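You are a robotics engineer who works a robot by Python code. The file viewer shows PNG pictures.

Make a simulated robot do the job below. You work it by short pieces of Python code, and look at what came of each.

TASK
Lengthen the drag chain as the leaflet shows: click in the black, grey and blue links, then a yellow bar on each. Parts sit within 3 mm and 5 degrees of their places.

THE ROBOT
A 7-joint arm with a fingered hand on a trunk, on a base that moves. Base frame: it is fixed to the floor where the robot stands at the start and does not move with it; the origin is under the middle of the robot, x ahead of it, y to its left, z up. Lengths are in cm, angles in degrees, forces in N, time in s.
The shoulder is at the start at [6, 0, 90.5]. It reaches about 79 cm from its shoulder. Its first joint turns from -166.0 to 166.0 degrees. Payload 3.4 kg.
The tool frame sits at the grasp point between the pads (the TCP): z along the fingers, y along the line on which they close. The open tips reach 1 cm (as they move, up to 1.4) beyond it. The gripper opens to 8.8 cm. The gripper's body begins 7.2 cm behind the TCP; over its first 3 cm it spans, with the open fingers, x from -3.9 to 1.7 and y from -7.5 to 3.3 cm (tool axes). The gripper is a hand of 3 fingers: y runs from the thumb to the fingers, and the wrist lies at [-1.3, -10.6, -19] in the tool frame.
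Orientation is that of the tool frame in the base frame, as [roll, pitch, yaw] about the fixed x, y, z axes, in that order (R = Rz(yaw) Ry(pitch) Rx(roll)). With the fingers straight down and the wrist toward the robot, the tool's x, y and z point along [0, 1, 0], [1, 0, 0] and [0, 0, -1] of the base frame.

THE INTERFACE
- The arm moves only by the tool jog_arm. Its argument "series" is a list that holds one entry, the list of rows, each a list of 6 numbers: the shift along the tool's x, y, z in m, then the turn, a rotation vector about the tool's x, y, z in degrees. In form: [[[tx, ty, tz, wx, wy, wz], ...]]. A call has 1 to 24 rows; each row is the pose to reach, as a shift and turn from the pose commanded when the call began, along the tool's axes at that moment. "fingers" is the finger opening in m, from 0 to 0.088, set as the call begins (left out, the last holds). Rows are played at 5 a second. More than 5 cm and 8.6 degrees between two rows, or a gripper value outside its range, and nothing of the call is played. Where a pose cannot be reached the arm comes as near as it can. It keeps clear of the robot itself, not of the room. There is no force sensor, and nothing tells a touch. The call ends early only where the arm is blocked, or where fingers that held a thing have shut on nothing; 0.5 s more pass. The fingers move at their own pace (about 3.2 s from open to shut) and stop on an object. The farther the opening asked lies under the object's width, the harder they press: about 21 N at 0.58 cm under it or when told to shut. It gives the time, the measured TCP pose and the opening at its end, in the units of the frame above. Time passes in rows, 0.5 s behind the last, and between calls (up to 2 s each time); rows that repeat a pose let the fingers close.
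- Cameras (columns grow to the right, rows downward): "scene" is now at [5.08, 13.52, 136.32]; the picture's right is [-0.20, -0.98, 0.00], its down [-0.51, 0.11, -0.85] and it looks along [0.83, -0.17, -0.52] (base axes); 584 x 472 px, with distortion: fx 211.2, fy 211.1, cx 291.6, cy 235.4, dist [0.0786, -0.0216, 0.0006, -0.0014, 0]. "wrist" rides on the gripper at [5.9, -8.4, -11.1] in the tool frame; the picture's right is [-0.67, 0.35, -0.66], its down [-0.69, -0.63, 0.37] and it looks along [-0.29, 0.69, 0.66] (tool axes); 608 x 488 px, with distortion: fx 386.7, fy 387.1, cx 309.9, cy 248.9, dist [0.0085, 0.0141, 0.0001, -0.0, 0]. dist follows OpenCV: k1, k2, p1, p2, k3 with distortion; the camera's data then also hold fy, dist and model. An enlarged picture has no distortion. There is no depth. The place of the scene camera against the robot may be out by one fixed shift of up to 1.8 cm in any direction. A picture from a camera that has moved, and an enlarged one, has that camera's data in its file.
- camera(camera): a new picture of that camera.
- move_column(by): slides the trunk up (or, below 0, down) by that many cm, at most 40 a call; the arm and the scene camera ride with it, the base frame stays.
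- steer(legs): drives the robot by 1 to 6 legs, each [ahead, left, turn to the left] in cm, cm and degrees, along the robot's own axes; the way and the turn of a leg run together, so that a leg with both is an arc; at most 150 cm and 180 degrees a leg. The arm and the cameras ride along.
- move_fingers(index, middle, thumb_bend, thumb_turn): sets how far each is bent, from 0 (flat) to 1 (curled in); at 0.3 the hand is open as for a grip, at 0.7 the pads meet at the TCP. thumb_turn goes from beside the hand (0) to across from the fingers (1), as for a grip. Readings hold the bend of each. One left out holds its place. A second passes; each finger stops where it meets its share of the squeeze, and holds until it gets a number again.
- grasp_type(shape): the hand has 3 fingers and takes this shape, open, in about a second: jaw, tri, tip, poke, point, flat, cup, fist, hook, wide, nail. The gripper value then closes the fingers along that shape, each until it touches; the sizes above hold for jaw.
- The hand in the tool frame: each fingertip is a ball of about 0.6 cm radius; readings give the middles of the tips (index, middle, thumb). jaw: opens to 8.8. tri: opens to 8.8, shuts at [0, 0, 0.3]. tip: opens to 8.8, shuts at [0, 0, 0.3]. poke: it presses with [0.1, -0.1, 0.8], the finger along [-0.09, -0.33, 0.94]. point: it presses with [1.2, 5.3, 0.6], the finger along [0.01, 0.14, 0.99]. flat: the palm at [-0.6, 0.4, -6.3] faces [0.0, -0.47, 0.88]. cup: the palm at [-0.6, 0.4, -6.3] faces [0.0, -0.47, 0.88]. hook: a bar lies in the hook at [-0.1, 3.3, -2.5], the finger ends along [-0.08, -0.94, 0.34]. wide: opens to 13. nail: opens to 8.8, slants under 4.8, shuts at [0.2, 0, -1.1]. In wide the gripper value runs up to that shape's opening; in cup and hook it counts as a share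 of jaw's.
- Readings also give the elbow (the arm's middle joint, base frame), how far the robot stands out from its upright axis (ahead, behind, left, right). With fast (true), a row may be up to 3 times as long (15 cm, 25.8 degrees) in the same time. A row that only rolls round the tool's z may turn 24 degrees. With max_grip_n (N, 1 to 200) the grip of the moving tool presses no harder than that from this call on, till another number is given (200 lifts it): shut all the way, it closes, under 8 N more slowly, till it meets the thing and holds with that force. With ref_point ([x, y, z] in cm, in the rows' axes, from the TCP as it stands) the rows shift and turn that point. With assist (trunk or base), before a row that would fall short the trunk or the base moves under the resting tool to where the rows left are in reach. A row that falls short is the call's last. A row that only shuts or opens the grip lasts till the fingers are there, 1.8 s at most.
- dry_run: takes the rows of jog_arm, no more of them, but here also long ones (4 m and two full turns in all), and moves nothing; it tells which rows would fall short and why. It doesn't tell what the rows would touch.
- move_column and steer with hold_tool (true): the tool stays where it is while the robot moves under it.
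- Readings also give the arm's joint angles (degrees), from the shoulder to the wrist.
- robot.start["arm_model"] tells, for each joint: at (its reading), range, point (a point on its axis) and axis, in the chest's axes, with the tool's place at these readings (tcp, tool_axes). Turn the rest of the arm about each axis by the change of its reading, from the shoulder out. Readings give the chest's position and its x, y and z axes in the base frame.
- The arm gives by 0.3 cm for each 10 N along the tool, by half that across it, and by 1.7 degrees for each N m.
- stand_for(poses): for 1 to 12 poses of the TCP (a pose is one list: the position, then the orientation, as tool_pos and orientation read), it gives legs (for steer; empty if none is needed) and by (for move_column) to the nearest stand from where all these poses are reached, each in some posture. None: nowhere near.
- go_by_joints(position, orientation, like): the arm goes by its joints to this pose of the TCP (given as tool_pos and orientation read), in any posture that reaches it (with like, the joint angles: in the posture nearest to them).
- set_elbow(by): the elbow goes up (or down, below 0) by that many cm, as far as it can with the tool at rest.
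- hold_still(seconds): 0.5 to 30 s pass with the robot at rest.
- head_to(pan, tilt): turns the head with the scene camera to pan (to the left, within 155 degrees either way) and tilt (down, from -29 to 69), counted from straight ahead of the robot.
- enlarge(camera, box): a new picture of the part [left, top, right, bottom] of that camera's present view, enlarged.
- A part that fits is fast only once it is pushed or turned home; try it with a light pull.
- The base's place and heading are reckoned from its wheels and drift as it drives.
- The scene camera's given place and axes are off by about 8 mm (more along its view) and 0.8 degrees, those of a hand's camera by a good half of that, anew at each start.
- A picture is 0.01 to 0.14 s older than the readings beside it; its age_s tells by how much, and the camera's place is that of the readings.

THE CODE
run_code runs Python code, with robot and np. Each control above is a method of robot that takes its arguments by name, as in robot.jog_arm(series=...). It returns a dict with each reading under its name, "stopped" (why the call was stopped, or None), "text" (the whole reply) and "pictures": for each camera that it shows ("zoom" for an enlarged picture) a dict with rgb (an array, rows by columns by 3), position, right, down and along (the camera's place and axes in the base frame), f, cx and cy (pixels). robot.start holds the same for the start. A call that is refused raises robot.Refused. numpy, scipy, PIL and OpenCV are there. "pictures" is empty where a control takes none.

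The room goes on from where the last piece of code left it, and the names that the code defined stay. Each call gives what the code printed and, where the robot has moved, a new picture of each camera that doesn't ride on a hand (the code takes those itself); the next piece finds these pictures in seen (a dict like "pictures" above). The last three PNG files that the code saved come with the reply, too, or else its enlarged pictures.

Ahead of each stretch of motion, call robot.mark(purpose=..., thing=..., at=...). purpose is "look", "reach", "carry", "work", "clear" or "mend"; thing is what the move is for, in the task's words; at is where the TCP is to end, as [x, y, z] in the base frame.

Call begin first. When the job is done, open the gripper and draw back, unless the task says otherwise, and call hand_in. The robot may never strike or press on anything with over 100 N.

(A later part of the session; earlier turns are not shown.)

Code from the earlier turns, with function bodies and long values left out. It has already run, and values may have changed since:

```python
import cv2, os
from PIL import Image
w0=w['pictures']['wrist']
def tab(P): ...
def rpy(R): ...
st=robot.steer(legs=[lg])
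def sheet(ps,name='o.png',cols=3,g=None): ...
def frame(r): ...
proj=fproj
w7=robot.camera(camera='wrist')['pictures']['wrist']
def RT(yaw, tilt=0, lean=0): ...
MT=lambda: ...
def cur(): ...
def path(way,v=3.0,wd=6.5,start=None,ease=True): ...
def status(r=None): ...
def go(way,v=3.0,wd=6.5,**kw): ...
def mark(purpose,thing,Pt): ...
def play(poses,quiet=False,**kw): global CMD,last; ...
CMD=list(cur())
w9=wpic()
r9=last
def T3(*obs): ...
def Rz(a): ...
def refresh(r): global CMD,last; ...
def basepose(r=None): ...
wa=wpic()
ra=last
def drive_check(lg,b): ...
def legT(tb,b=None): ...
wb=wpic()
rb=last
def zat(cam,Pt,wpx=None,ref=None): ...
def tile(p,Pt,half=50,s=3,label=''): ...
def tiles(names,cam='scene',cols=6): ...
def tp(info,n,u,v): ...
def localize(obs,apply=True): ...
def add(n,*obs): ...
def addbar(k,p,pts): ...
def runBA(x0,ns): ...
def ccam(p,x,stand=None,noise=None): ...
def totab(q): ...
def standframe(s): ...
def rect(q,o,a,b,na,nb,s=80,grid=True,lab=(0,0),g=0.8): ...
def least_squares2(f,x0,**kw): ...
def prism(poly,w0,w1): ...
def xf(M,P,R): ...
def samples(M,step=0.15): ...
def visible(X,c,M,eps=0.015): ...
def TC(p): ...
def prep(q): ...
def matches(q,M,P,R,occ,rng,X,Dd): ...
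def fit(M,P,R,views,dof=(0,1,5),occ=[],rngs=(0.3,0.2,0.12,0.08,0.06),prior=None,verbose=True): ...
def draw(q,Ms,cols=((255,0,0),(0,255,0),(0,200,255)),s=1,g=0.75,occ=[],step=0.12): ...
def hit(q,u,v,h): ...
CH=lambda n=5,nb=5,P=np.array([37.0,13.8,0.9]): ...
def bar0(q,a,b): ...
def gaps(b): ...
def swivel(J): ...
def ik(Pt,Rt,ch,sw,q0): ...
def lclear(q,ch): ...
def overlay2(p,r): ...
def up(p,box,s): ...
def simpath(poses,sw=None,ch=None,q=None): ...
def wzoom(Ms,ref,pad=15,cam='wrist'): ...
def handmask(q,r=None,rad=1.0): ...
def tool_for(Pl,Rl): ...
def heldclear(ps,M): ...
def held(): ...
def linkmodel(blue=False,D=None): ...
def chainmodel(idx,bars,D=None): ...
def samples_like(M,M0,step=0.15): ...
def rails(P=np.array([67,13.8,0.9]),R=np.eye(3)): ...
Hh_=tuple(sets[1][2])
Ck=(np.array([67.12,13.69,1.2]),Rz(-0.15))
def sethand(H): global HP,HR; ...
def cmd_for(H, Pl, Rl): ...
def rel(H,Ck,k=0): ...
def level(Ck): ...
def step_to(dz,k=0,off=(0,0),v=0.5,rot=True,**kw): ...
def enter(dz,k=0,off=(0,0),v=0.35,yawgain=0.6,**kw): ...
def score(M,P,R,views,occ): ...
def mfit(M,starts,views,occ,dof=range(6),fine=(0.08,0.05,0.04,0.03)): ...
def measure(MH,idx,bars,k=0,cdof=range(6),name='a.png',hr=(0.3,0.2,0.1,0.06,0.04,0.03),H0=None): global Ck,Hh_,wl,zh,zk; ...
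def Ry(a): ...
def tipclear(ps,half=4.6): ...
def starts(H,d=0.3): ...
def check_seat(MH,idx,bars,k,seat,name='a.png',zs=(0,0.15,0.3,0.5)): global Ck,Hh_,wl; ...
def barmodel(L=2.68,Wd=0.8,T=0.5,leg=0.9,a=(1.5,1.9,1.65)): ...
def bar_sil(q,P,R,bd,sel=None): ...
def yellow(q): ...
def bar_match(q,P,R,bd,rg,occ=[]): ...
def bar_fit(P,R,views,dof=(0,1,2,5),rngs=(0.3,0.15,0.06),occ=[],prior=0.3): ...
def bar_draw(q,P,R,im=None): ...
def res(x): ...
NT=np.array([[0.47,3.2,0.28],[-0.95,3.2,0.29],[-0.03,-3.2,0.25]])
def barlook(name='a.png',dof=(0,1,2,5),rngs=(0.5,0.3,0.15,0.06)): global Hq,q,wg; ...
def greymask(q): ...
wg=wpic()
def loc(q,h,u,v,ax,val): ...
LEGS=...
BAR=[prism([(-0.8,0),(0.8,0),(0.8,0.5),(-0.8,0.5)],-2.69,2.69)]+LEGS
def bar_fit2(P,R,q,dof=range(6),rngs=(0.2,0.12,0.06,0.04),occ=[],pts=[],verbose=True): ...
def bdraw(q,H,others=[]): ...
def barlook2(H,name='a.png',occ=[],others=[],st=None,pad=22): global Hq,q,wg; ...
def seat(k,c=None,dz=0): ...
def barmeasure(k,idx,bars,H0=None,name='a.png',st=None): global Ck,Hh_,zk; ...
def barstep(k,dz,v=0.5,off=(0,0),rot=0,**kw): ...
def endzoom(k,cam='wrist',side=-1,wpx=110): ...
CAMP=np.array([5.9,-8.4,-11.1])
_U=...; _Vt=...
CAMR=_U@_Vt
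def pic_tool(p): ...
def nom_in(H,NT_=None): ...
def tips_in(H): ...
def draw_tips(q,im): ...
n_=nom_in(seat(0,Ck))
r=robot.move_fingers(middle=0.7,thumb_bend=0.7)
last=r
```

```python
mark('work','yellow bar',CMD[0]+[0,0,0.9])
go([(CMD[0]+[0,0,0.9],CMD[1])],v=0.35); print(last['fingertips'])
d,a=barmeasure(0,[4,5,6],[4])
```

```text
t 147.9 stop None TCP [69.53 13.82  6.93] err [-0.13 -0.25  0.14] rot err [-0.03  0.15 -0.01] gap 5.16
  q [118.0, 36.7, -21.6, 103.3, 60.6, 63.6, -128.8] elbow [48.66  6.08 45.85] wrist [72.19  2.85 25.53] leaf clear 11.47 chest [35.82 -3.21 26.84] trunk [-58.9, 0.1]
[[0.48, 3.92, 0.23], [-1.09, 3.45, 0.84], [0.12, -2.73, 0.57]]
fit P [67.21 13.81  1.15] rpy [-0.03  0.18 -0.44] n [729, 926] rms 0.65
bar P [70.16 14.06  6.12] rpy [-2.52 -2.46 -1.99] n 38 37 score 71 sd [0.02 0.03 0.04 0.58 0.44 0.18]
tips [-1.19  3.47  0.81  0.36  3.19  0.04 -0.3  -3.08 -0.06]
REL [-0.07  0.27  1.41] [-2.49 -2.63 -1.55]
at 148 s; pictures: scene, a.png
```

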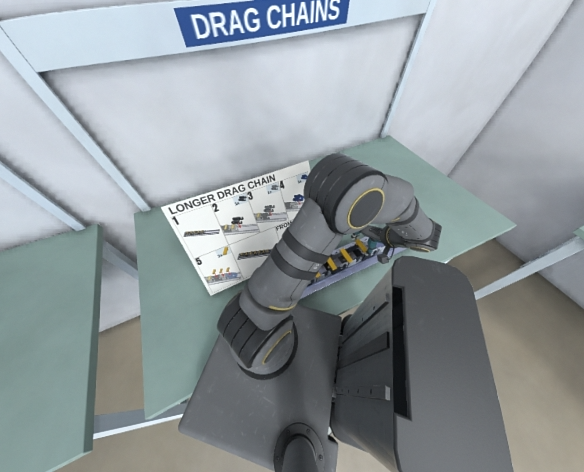

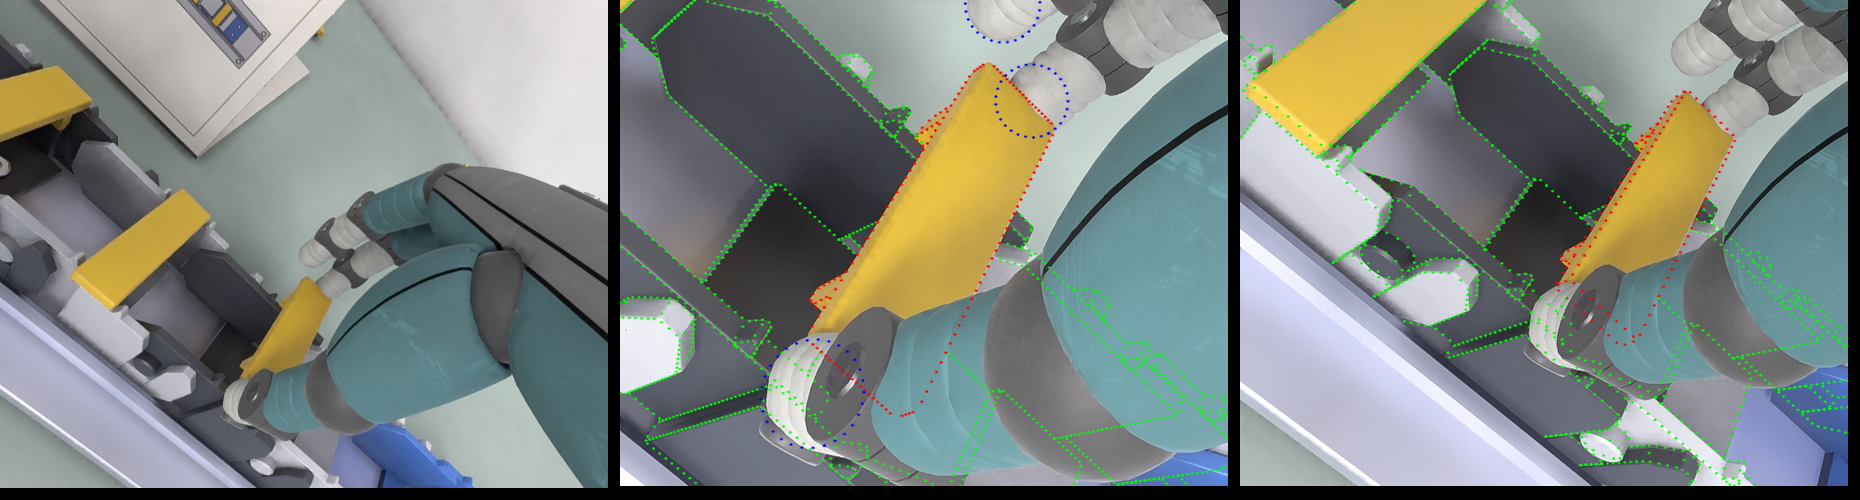

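```python
P0=CMD[0].copy(); R1=Rz(1.0)@CMD[1]
play([(P0+[0.02,-0.3,-0.1],R1),(P0+[0.02,-0.3,-0.35],R1),(P0+[0.02,-0.3,-0.65],R1),(P0+[0.02,-0.3,-0.95],R1),(P0+[0.02,-0.3,-1.15],R1)])
d,a=barmeasure(0,[4,5,6],[4])
```

```text
t 149.3 stop None TCP [69.64 13.43  5.58] err [-0.03 -0.34 -0.06] rot err [-0.03  0.15 -0.21] gap 5.16
  q [118.9, 38.9, -21.0, 102.4, 61.2, 63.5, -130.6] elbow [49.41  6.08 45.13] wrist [72.45  2.62 24.3 ] leaf clear 11.21 chest [35.82 -3.21 26.84] trunk [-58.9, 0.1]
fit P [67.   13.86  1.12] rpy [-0.04  0.12 -0.31] n [646, 852] rms 0.65
bar P [69.98 13.79  4.91] rpy [-2.08  0.13 -0.65] n 43 38 score 76 sd [0.01 0.03 0.03 0.44 0.45 0.16]
tips [-1.13  3.52  0.69  0.39  3.23  0.01 -0.29 -3.05 -0.09]
REL [-0.03 -0.06  0.23] [-2.04  0.01 -0.34]
at 149 s; pictures: scene, a.png
```

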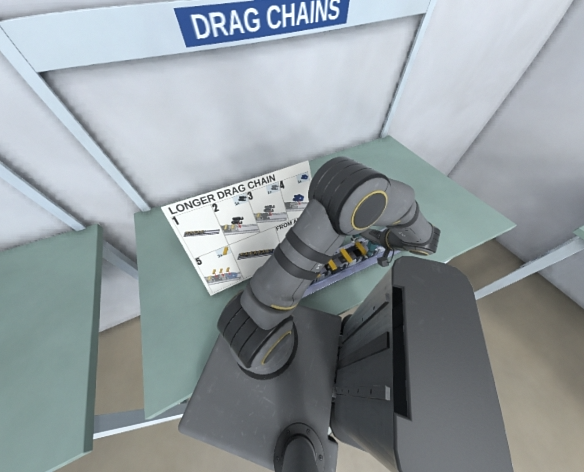

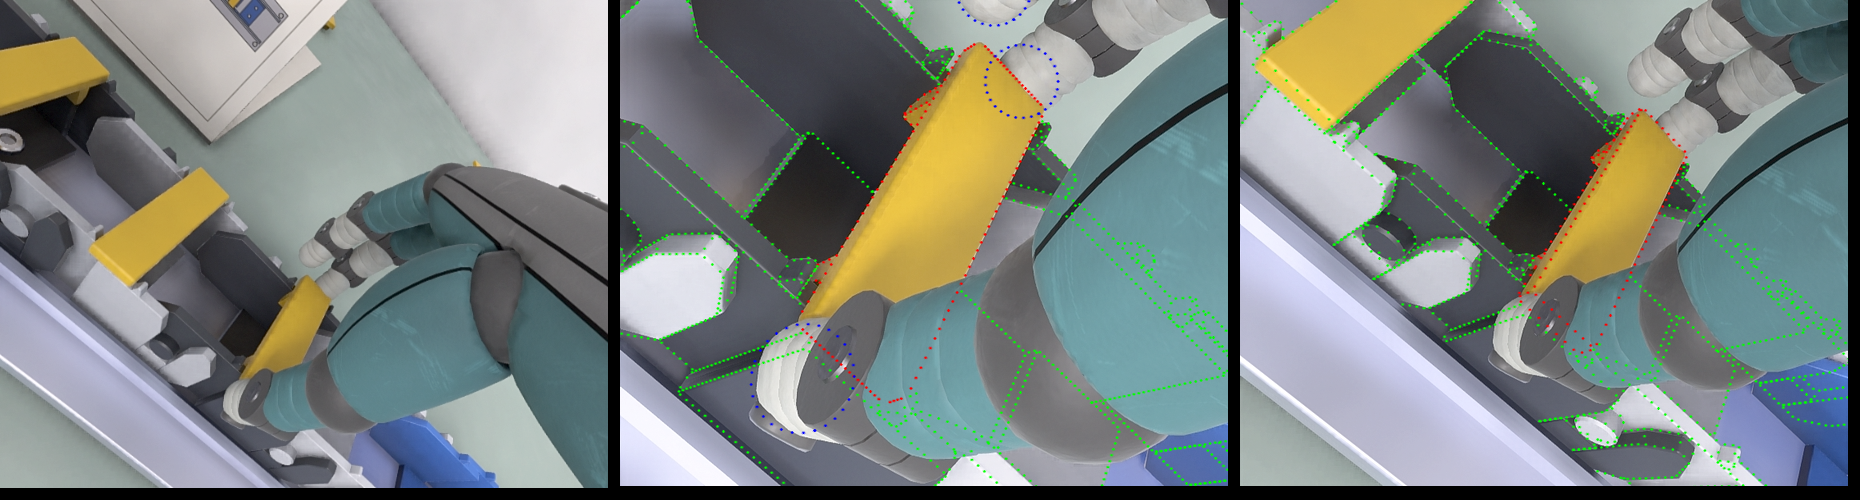

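```python
play([tuple(CMD)]*3,fingers=0.068,quiet=True); print(last['finger_gap'],last['fingertips'])
assert last['fingertips'][2][1]<-3.4 and last['fingertips'][1][1]>3.7
NX=np.array([[0.47,1.3,0.29],[-0.93,1.3,0.29],[-0.03,-1.35,0.27]])
def cross_pose(k,h=0.33):
    S=seat(k,Ck); R=RT(-90+rpy(S[1])[2],0,0); return S[0]+[0,0,h]-R@[-0.1,0,0.28],R
Px,Rx=cross_pose(0); err=np.array([-0.1,-0.25,0.08])
go([(CMD[0]+[0,0,2.0],CMD[1])],v=1.0,quiet=True)
ps=path([(Px-err+[0,0,2.6],Rx),(Px-err+[0,0,1.5],Rx)],v=1.5,wd=8); simpath(ps)
play(ps,fingers=0.034)
d,a=barmeasure(0,[4,5,6,7],[4],H0=seat(0,Ck,0.0),st=[(0,0,0),(.2,.2,0),(-.2,.2,0),(.2,-.2,0),(-.2,-.2,0)]); print(nom_in(seat(0,Ck),NX),last['fingertips'])
```

```text
6.77 [[0.52, 4.09, 0.28], [-0.91, 4.14, 0.27], [0.06, -3.97, 0.17]]
min leaf clearance 8.51, max ik err 0.15 end q [  75.   25.  -43.  130.  164.    2. -135.]
t 155.1 stop None TCP [69.94 13.82  6.68] err [-0.17 -0.37 -0.03] rot err [-0.1  -0.1  -0.04] gap 3.48
  q [70.6, 26.4, -47.7, 130.4, 143.2, 2.8, -112.9] elbow [38.65 12.56 49.18] wrist [59.3  12.73 25.72] leaf clear 8.55 chest [35.78 -3.19 26.84] trunk [-58.9, 0.1]
fit P [66.97 13.89  1.24] rpy [ 0.12  0.17 -0.55] n [857, 1259] rms 0.67
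bar P [69.93 13.84  5.03] rpy [ 0.53  1.32 -0.74] n 60 21 score 69 sd [0.02 0.01 0.03 0.42 0.57 0.27]
tips [ 2.25  0.44  1.46  2.28 -0.95  1.46 -2.48 -0.09  1.45]
REL [-0.04 -0.01  0.22] [ 0.41  1.15 -0.19]
[[ 1.22  0.41  1.66]
 [ 1.23 -0.99  1.66]
 [-1.43 -0.1   1.67]] [[0.47, 2.31, 0.31], [-0.92, 2.33, 0.32], [-0.03, -2.42, 0.22]]
at 155 s; pictures: scene, a.png
```

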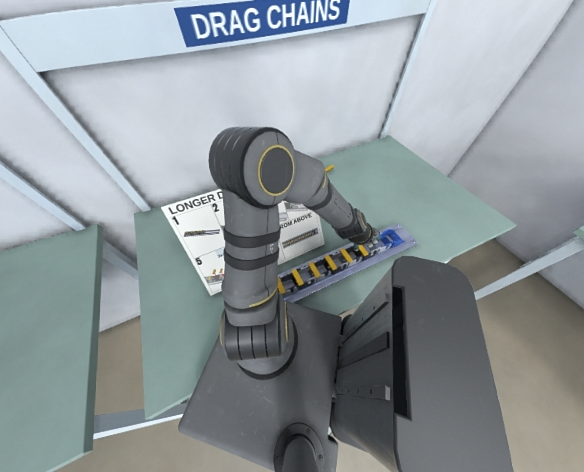

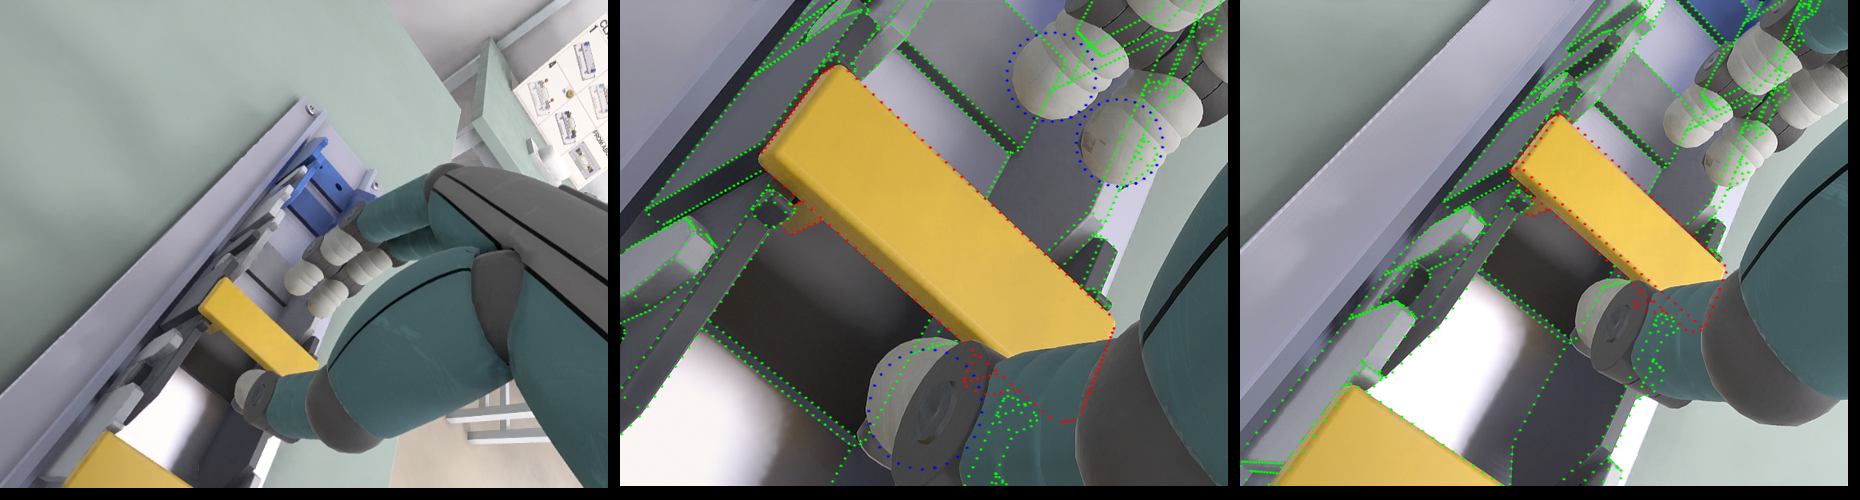

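```python
n_=nom_in(seat(0,Ck),NX); dv=np.array([-(n_[:2,0].mean()+n_[2,0])/2,0.15,0.42-n_[:,2].mean()]); print(dv)
go([(CMD[0]+dv,CMD[1])],v=0.5)
d,a=barmeasure(0,[4,5,6,7],[4],H0=Hh_,st=[(0,0,0),(.15,.15,0),(-.15,-.15,0)],name='b.png'); n_=nom_in(seat(0,Ck),NX); print(n_)
assert 0.28<n_[:,2].mean()<0.56
play([tuple(CMD)]*7,fingers=0.0,max_grip_n=15); print(last['fingertips'])
d,a=barmeasure(0,[4,5,6,7],[4],H0=Hh_,st=[(0,0,0),(.15,.15,0),(-.15,-.15,0)]); print(tips_in(seat(0,Ck)))
```

```text
[ 0.1   0.15 -1.24]
t 156.4 stop None TCP [70.19 14.19  5.52] err [-0.03 -0.15  0.05] rot err [-0.1   0.    0.06] gap 3.48
  q [71.1, 29.9, -47.0, 129.5, 143.8, 5.0, -111.6] elbow [39.24 13.77 48.29] wrist [59.55 12.96 24.54] leaf clear 7.77 chest [35.79 -3.18 26.84] trunk [-58.9, 0.1]
fit P [66.97 14.01  1.18] rpy [ 0.16  0.24 -0.54] n [755, 1158] rms 0.66
bar P [69.93 13.95  4.96] rpy [-0.39  1.34 -1.39] n 55 21 score 70 sd [0.02 0.01 0.03 0.48 0.51 0.34]
tips [ 2.49  0.69  0.24  2.54 -0.69  0.22 -2.23  0.1   0.22]
REL [-0.05 -0.02  0.22] [-0.54  1.09 -0.85]
[[ 1.44  0.64  0.43]
 [ 1.45 -0.76  0.43]
 [-1.21  0.12  0.44]]
t 159.1 stop None TCP [70.12 14.2   5.39] err [-0.09 -0.15 -0.08] rot err [-0.1  -0.1   0.06] gap 1.08
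  q [71.0, 30.1, -47.1, 129.5, 143.9, 5.2, -111.5] elbow [39.25 13.85 48.24] wrist [59.55 12.96 24.49] leaf clear 7.74 chest [35.79 -3.18 26.84] trunk [-58.9, 0.1]
[[0.62, 0.97, 0.29], [-1.04, 1.02, 0.25], [0.01, -1.3, 0.19]]
fit P [66.86 14.04  1.3 ] rpy [ 0.23  0.21 -0.53] n [728, 1126] rms 0.69
bar P [69.73 14.02  5.16] rpy [-0.49  3.37 -2.85] n 34 14 score 45 sd [0.04 0.01 0.05 0.51 0.73 0.35]
tips [ 1.21  0.8   0.16  1.33 -0.86  0.19 -1.04  0.09  0.13]
REL [-0.14  0.02  0.3 ] [-0.71  3.15 -2.33]
[[ 1.1   0.77  0.38]
 [ 1.16 -0.89  0.43]
 [-1.16  0.15  0.48]]
at 159 s; pictures: scene, b.png, a.png
```

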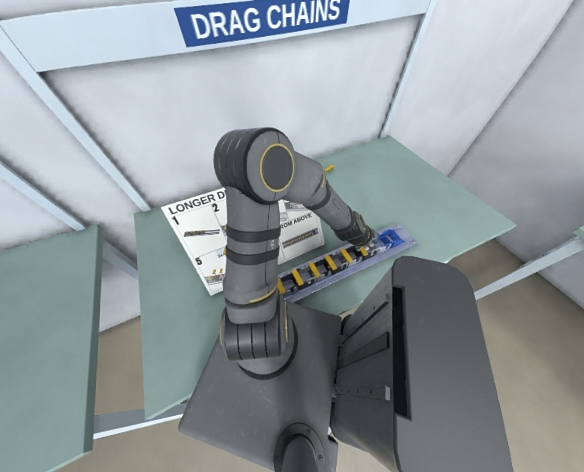

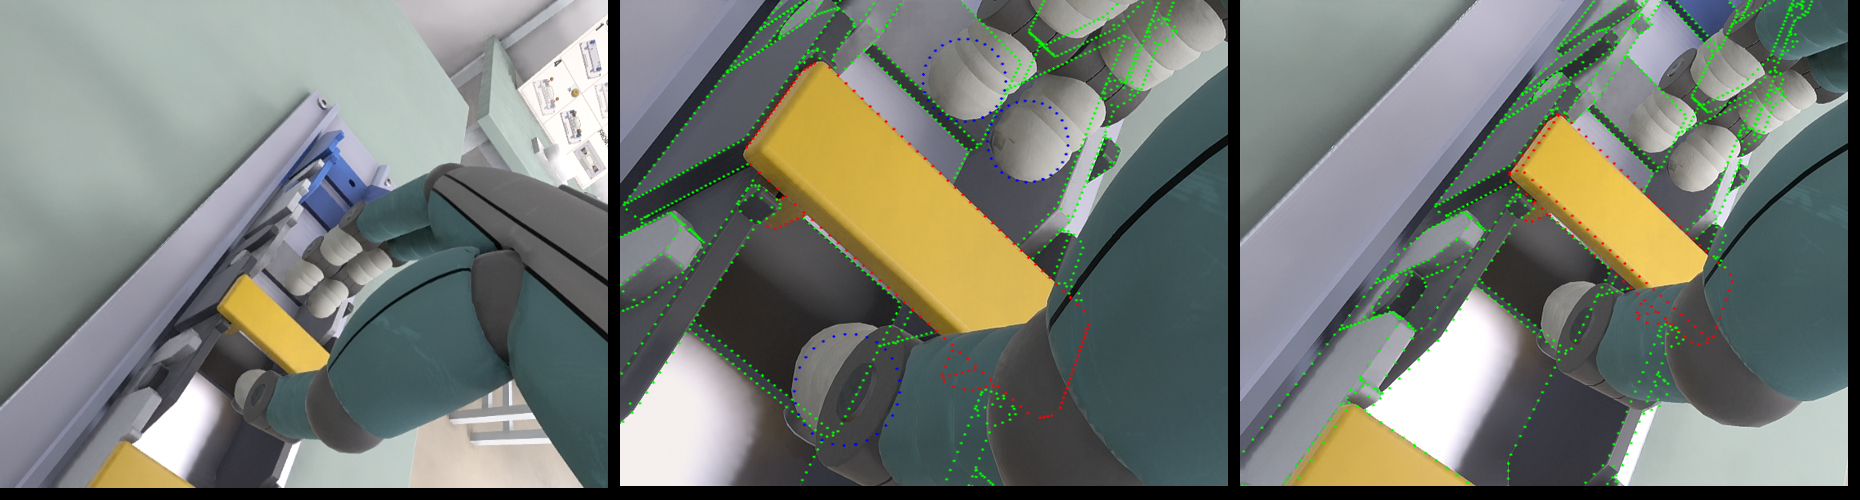

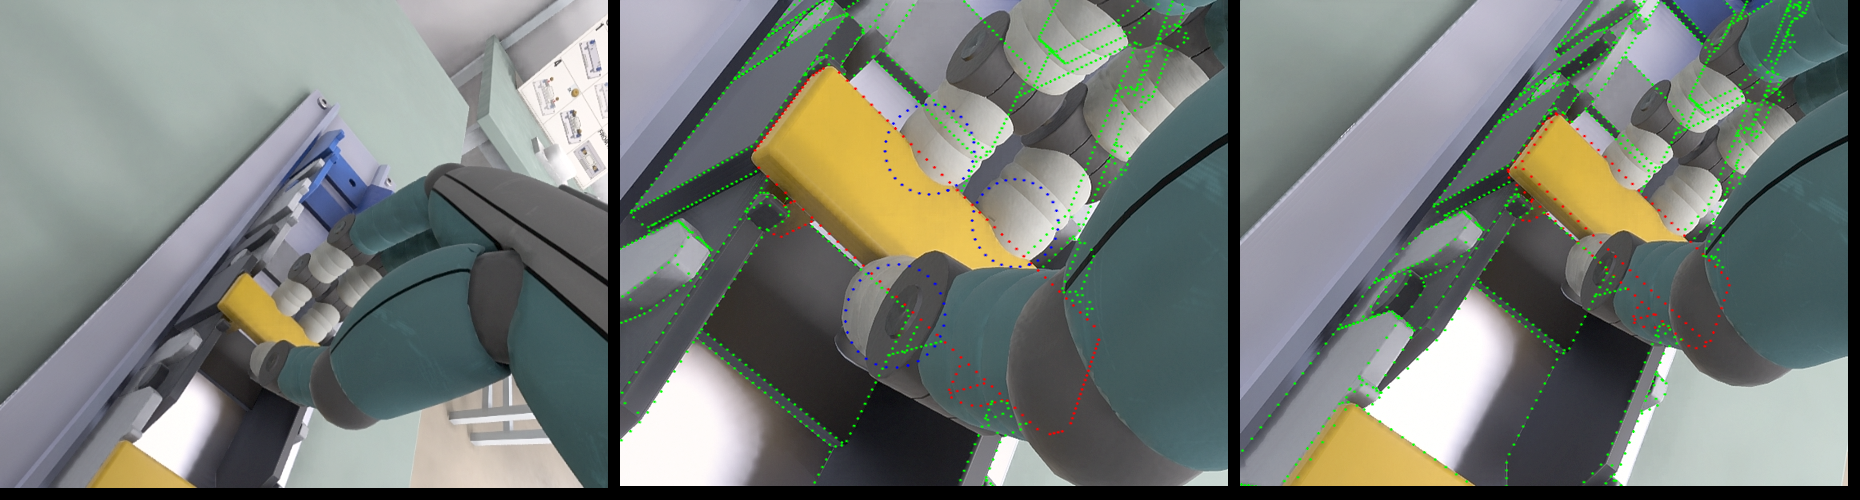

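```python
def gapz(k,idx,side=1):
    S=seat(k,Ck); p=greymask(TC(zat('wrist',S[0]+S[1]@[0,side*1.9,0],130))); MC=xf(chainmodel(idx,[]),*Ck)
    c=fit(chainmodel([5+k],[]),*Ck,[p],dof=(0,1),occ=xf(BAR,*S)+xf(chainmodel([i for i in idx if i!=5+k],[]),*Ck),rngs=(0.06,0.04,0.03),verbose=False); S=seat(k,c)
    r=max([bar_fit2(S[0]+[0,0,z],S[1],p,dof=(1,2),occ=MC,rngs=(0.15,0.08,0.04),verbose=False) for z in (0,0.2,0.45)],key=lambda r:r[2])
    print('bar offset (y,z only)',r[0]-S[0],'score %.0f'%r[2]); return bar_draw(p,*S,im=draw(p,[xf(LEGS,*S),xf(chainmodel([5+k],[]),*c)],occ=xf(BAR[:1],*S),g=0.6,step=0.2))
i0=gapz(0,[4,5,6])
Pn=CMD[0].copy()
go([(Pn+[0,0,-0.7],CMD[1])],v=0.22); print(last['fingertips'])
d,a=barmeasure(0,[4,5,6,7],[4],H0=seat(0,Ck),st=[(0,0,0)]); print(tips_in(seat(0,Ck)))
i1=gapz(0,[4,5,6]); sheet([i0,i1],'b.png')
```

```text
bar offset (y,z only) [ 0.   -0.01  0.19] score 23
t 160.6 stop None TCP [70.19 14.08  5.23] err [-0.02 -0.26  0.46] rot err [-0.   -0.2   0.06] gap 1.1
  q [70.7, 31.1, -47.3, 129.5, 144.2, 6.0, -111.1] elbow [39.3  14.19 47.98] wrist [59.48 12.94 24.15] leaf clear 7.59 chest [35.76 -3.21 26.84] trunk [-58.9, 0.1]
[[0.62, 0.97, 0.29], [-1.04, 1.02, 0.25], [0.01, -1.3, 0.19]]
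fit P [67.03 14.04  1.29] rpy [ 0.37  0.11 -0.52] n [702, 1105] rms 0.67
bar P [69.93 14.03  5.01] rpy [-0.47  1.79 -2.8 ] n 34 8 score 41 sd [0.03 0.01 0.05 0.6  0.75 0.39]
tips [ 1.21  0.81  0.02  1.34 -0.84  0.04 -1.03  0.1   0.03]
REL [-0.1   0.03  0.16] [-0.83  1.67 -2.29]
[[ 1.14  0.8   0.13]
 [ 1.2  -0.86  0.17]
 [-1.12  0.18  0.22]]
bar offset (y,z only) [0.   0.02 0.09] score 17
at 161 s; pictures: scene, a.png, b.png
```

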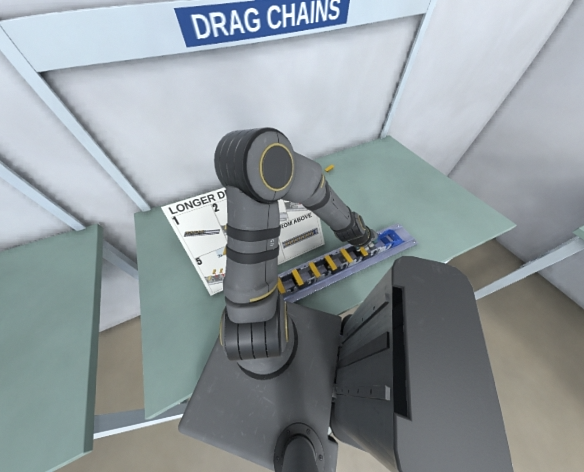

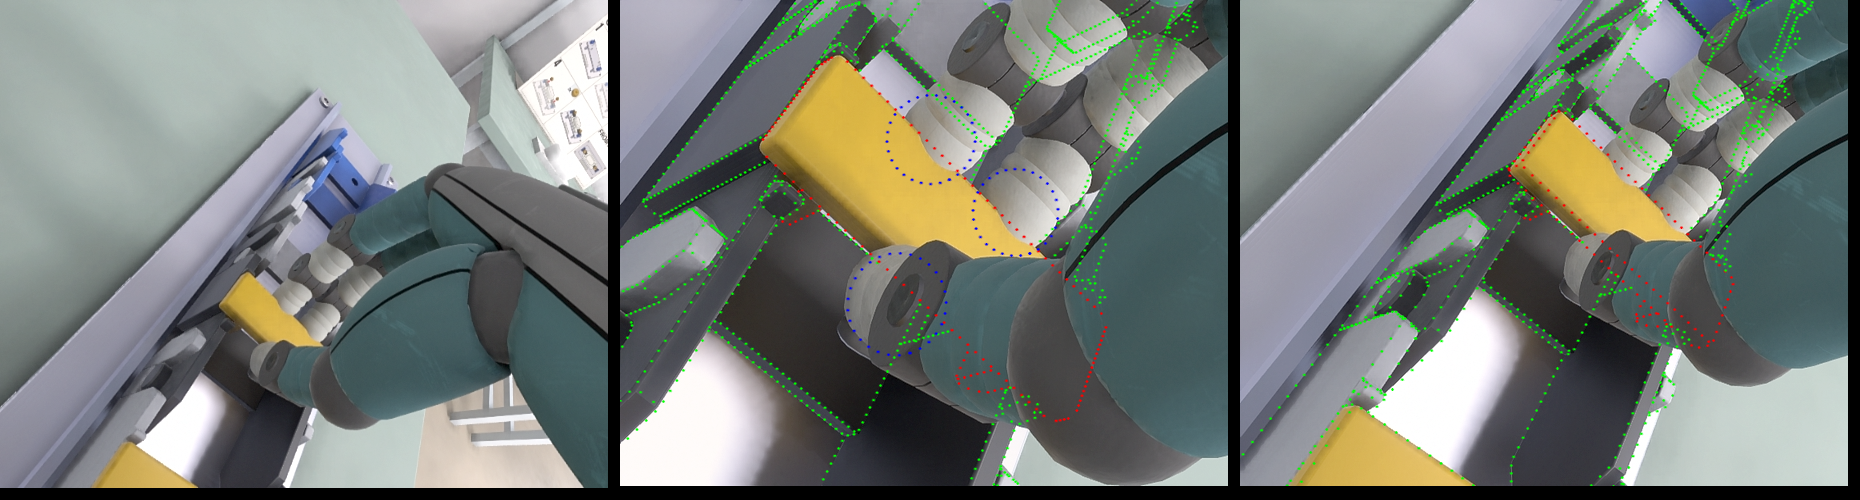

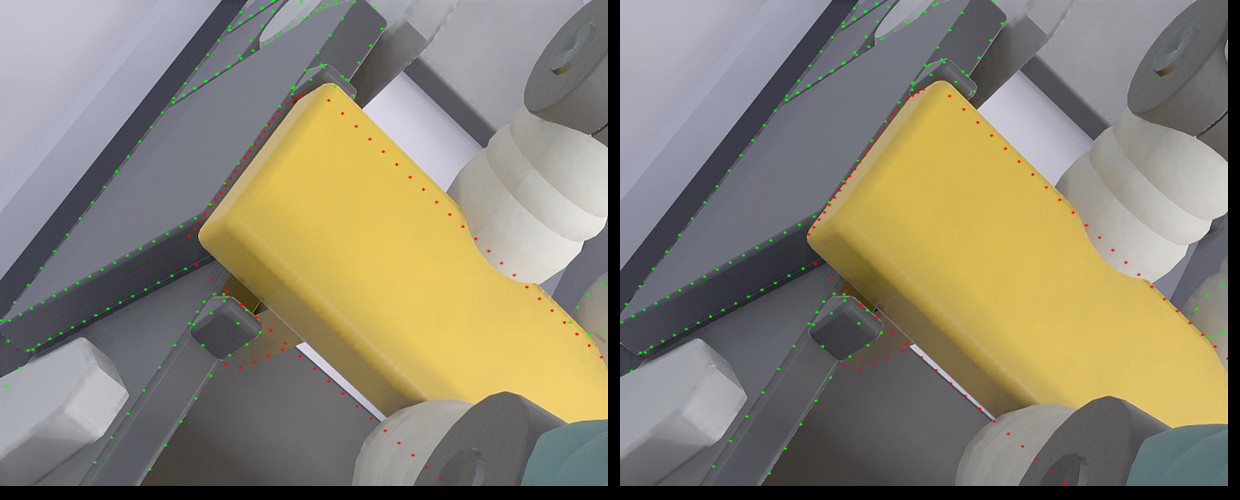

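```python
go([(CMD[0]+[0,0,0.75],CMD[1])],v=0.28); print(last['fingertips'])
d,a=barmeasure(0,[4,5,6,7],[4],H0=seat(0,Ck),st=[(0,0,0)]); print(tips_in(seat(0,Ck)))
i2=gapz(0,[4,5,6]); sheet([i0,i1,i2],'b.png')
```

```text
t 162.1 stop None TCP [70.29 14.2   5.54] err [ 0.08 -0.14  0.02] rot err [-0.1  -0.1   0.06] gap 1.09
  q [71.1, 29.9, -47.0, 129.4, 143.3, 5.0, -111.0] elbow [39.24 13.76 48.29] wrist [59.58 12.98 24.58] leaf clear 7.77 chest [35.78 -3.19 26.84] trunk [-58.9, 0.1]
[[0.62, 0.97, 0.29], [-1.04, 1.02, 0.25], [0.01, -1.3, 0.19]]
fit P [66.96 14.06  1.13] rpy [ 0.07  0.2  -0.53] n [660, 984] rms 0.68
bar P [69.89 14.08  5.12] rpy [-1.08  2.65 -2.6 ] n 37 18 score 51 sd [0.03 0.01 0.04 0.51 0.65 0.34]
tips [ 1.21  0.8   0.14  1.32 -0.85  0.15 -1.04  0.1   0.13]
REL [-0.09  0.06  0.43] [-1.14  2.44 -2.07]
[[ 1.15  0.82  0.5 ]
 [ 1.21 -0.84  0.54]
 [-1.12  0.2   0.59]]
bar offset (y,z only) [0.   0.03 0.35] score 26
at 162 s; pictures: scene, a.png, b.png
```

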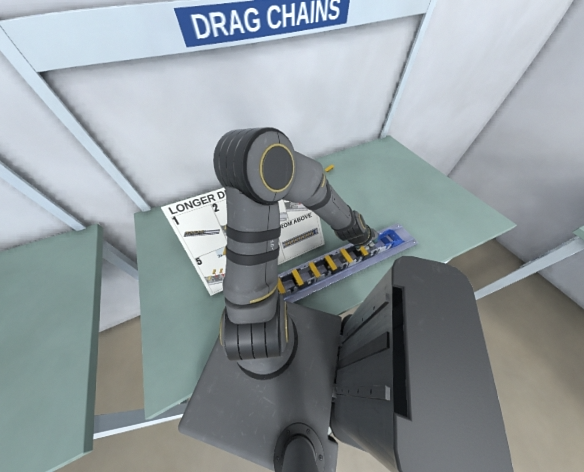

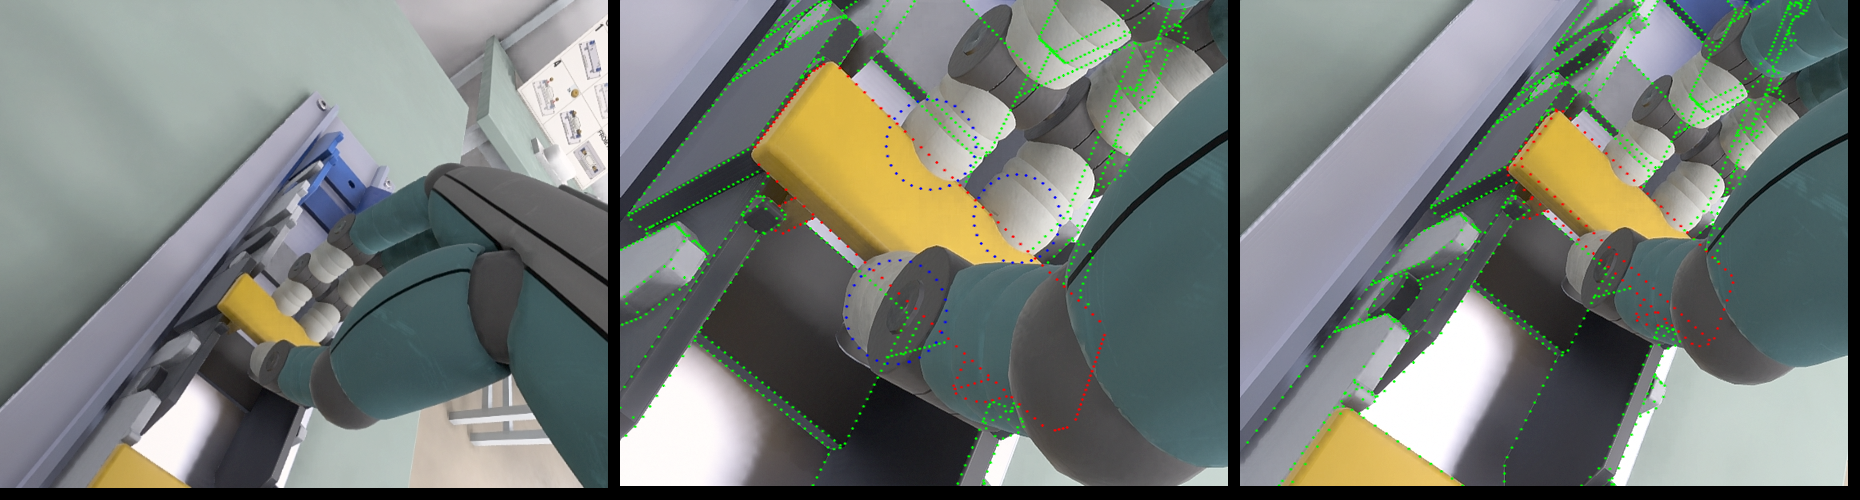

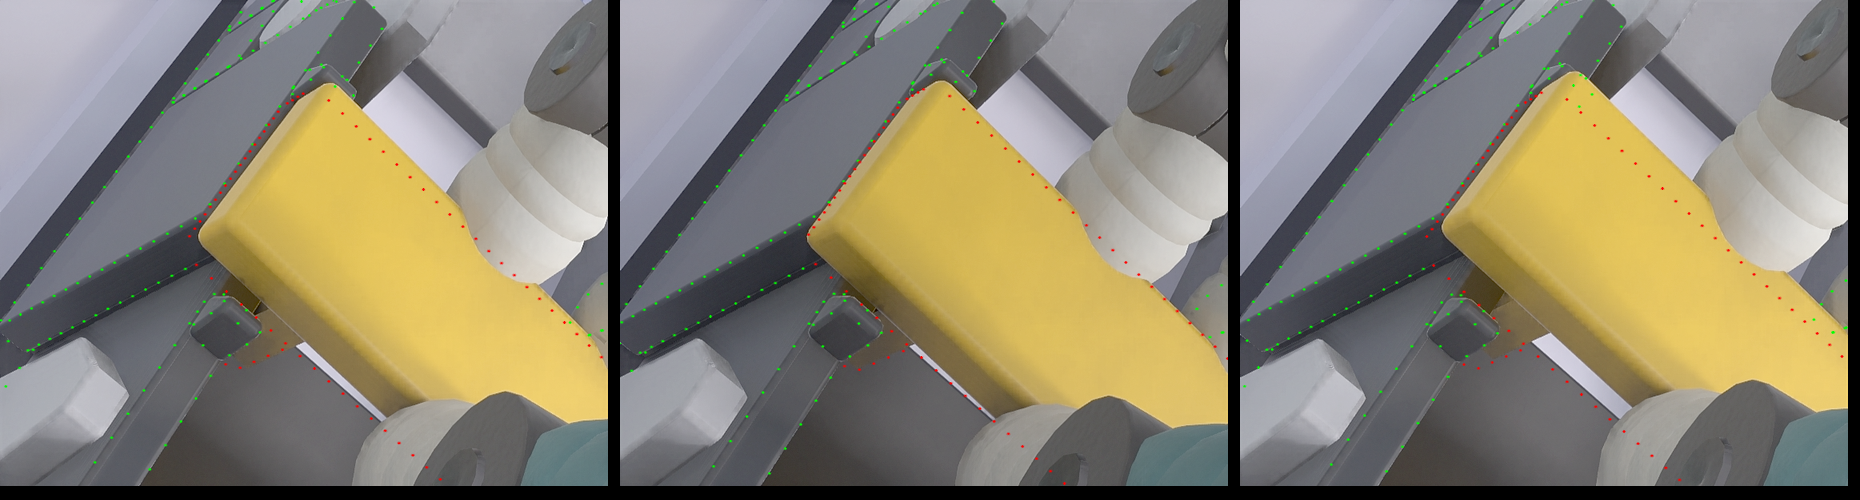

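```python
P0=CMD[0].copy(); R1=Rz(1.0)@CMD[1]
go([(P0+[0,0,1.3],R1)],v=0.5,quiet=True)
d,a=barmeasure(0,[4,5,6,7],[4],st=[(0,0,0)]); print(tips_in(seat(0,Ck)))
assert abs(d[0]+0.09)<0.2 and abs(d[1]-0.05)<0.22
c_=np.array([-(d[0]+0.09),-(d[1]-0.05),0])*0.7
play([(P0+c_+[0,0,z],R1) for z in (1.0,0.6,0.25,-0.05,-0.3,-0.55,-0.8,-1.0,-1.0)]); print(last['fingertips'])
d,a=barmeasure(0,[4,5,6,7],[4],H0=seat(0,Ck),st=[(0,0,0)]); print(tips_in(seat(0,Ck)))
i3=gapz(0,[4,5,6]); sheet([i0,i1,i3],'b.png')
```

```text
fit P [67.   13.97  1.14] rpy [ 0.32  0.11 -0.5 ] n [808, 1211] rms 0.67
bar P [69.91 13.87  6.36] rpy [ 0.    1.99 -5.71] n 38 42 score 64 sd [0.03 0.01 0.04 0.55 0.67 0.36]
tips [ 1.34  0.64  0.15  1.31 -0.71  0.11 -1.11  0.15  0.08]
REL [-0.11 -0.04  1.66] [-0.31  1.85 -5.23]
[[ 1.29  0.48  1.76]
 [ 1.14 -0.87  1.73]
 [-1.19  0.21  1.78]]
t 165.2 stop None TCP [70.26 14.12  5.18] err [ 0.04 -0.29  0.66] rot err [ 0.2  -0.2   0.06] gap 1.04
  q [71.0, 31.4, -47.2, 129.4, 142.2, 6.9, -109.8] elbow [39.36 14.22 47.91] wrist [59.52 12.82 24.07] leaf clear 7.63 chest [35.72 -3.25 26.85] trunk [-58.9, 0.1]
[[0.34, 0.95, 0.22], [-0.82, 0.92, 0.4], [-0.12, -1.33, 0.24]]
fit P [66.95 14.02  1.25] rpy [ 0.22  0.1  -0.48] n [735, 1130] rms 0.66
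bar P [69.88 14.    4.95] rpy [-0.93  1.03 -1.91] n 33 12 score 43 sd [0.04 0.02 0.04 0.85 1.06 0.42]
tips [ 1.16  0.63 -0.02  1.19 -0.53 -0.23 -1.09  0.07 -0.1 ]
REL [-0.08  0.02  0.14] [-1.15  0.93 -1.43]
[[ 1.1   0.62  0.08]
 [ 1.09 -0.54 -0.1 ]
 [-1.17  0.12  0.05]]
bar offset (y,z only) [0.   0.   0.05] score 29
at 165 s; pictures: scene, a.png, b.png
```

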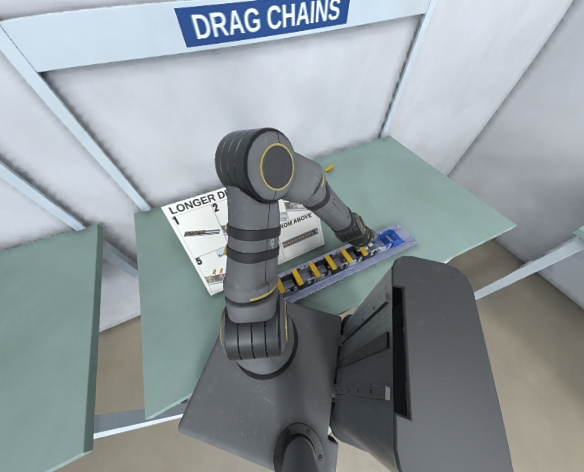

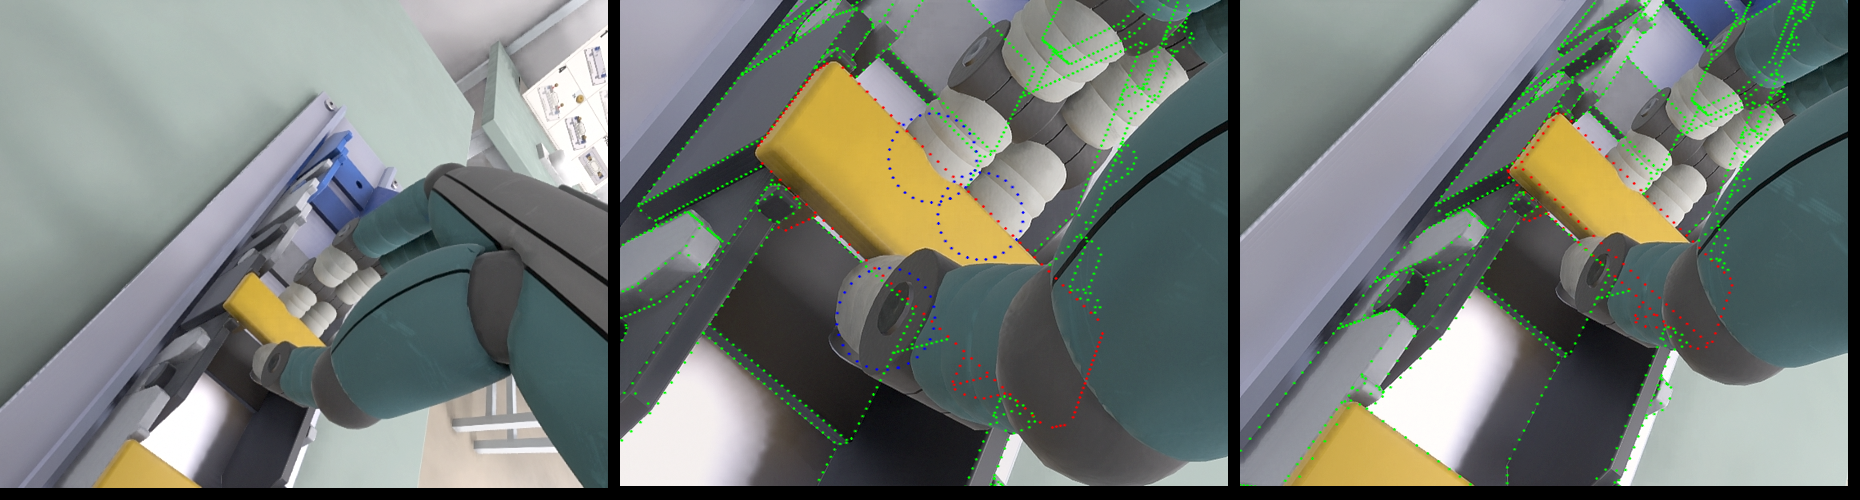

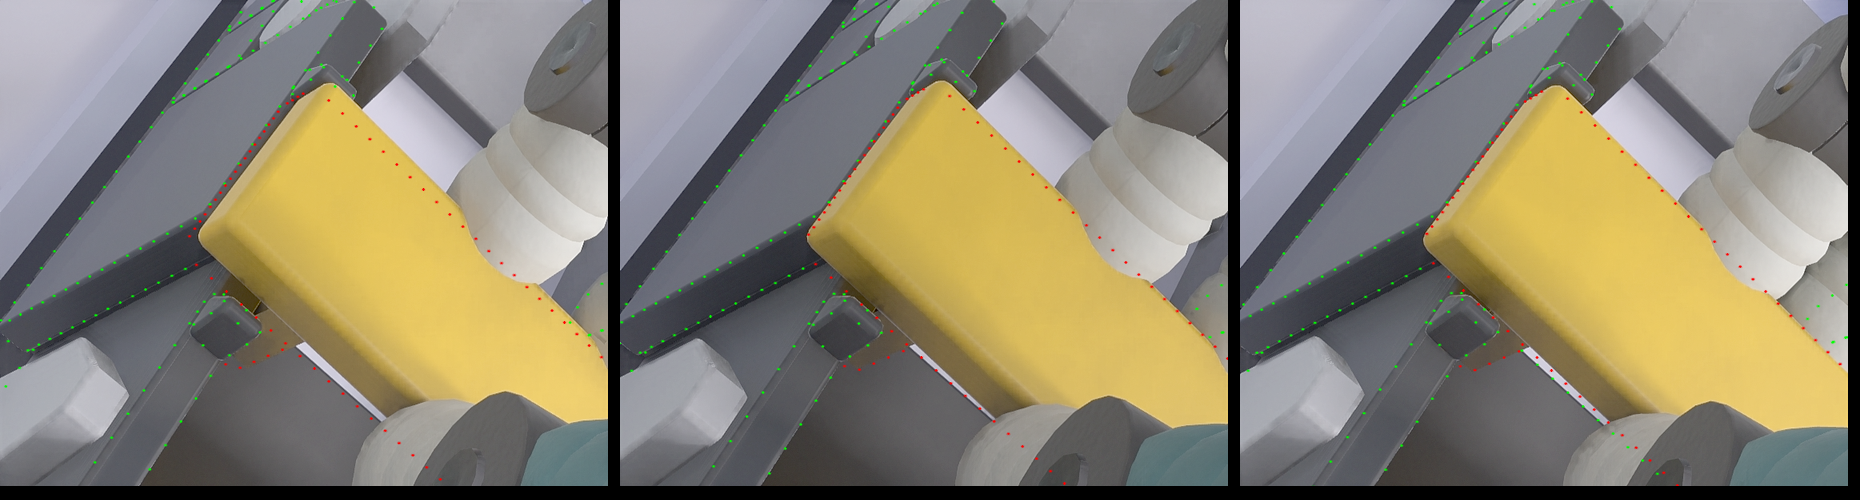

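```python
go([(CMD[0]+[0,0,0.66],CMD[1])],v=0.28); print(last['fingertips'])
d,a=barmeasure(0,[4,5,6,7],[4],H0=seat(0,Ck),st=[(0,0,0)]); print(tips_in(seat(0,Ck)))
i4=gapz(0,[4,5,6]); sheet([i0,i3,i4],'b.png')
```

```text
t 166.4 stop None TCP [70.23 14.19  5.2 ] err [ 0.01 -0.22  0.02] rot err [0.2  0.   0.06] gap 1.1
  q [71.2, 30.6, -47.1, 129.5, 141.5, 6.4, -109.7] elbow [39.38 14.04 48.11] wrist [59.59 12.89 24.3 ] leaf clear 7.69 chest [35.8  -3.13 26.84] trunk [-58.9, 0.1]
[[0.4, 1.11, 0.3], [-1.09, 1.03, 0.46], [-0.12, -1.33, 0.24]]
fit P [67.01 14.02  1.22] rpy [ 0.31  0.1  -0.5 ] n [704, 1111] rms 0.66
bar P [69.92 14.01  4.92] rpy [-0.39  1.78 -2.12] n 36 8 score 42 sd [0.04 0.02 0.06 0.61 0.82 0.39]
tips [ 1.32  0.68  0.07  1.32 -0.81 -0.11 -1.1   0.04  0.04]
REL [-0.1   0.03  0.14] [-0.7   1.67 -1.62]
[[ 1.24  0.68  0.16]
 [ 1.19 -0.82  0.01]
 [-1.19  0.1   0.22]]
bar offset (y,z only) [0.   0.   0.05] score 25
at 166 s; pictures: scene, a.png, b.png
```

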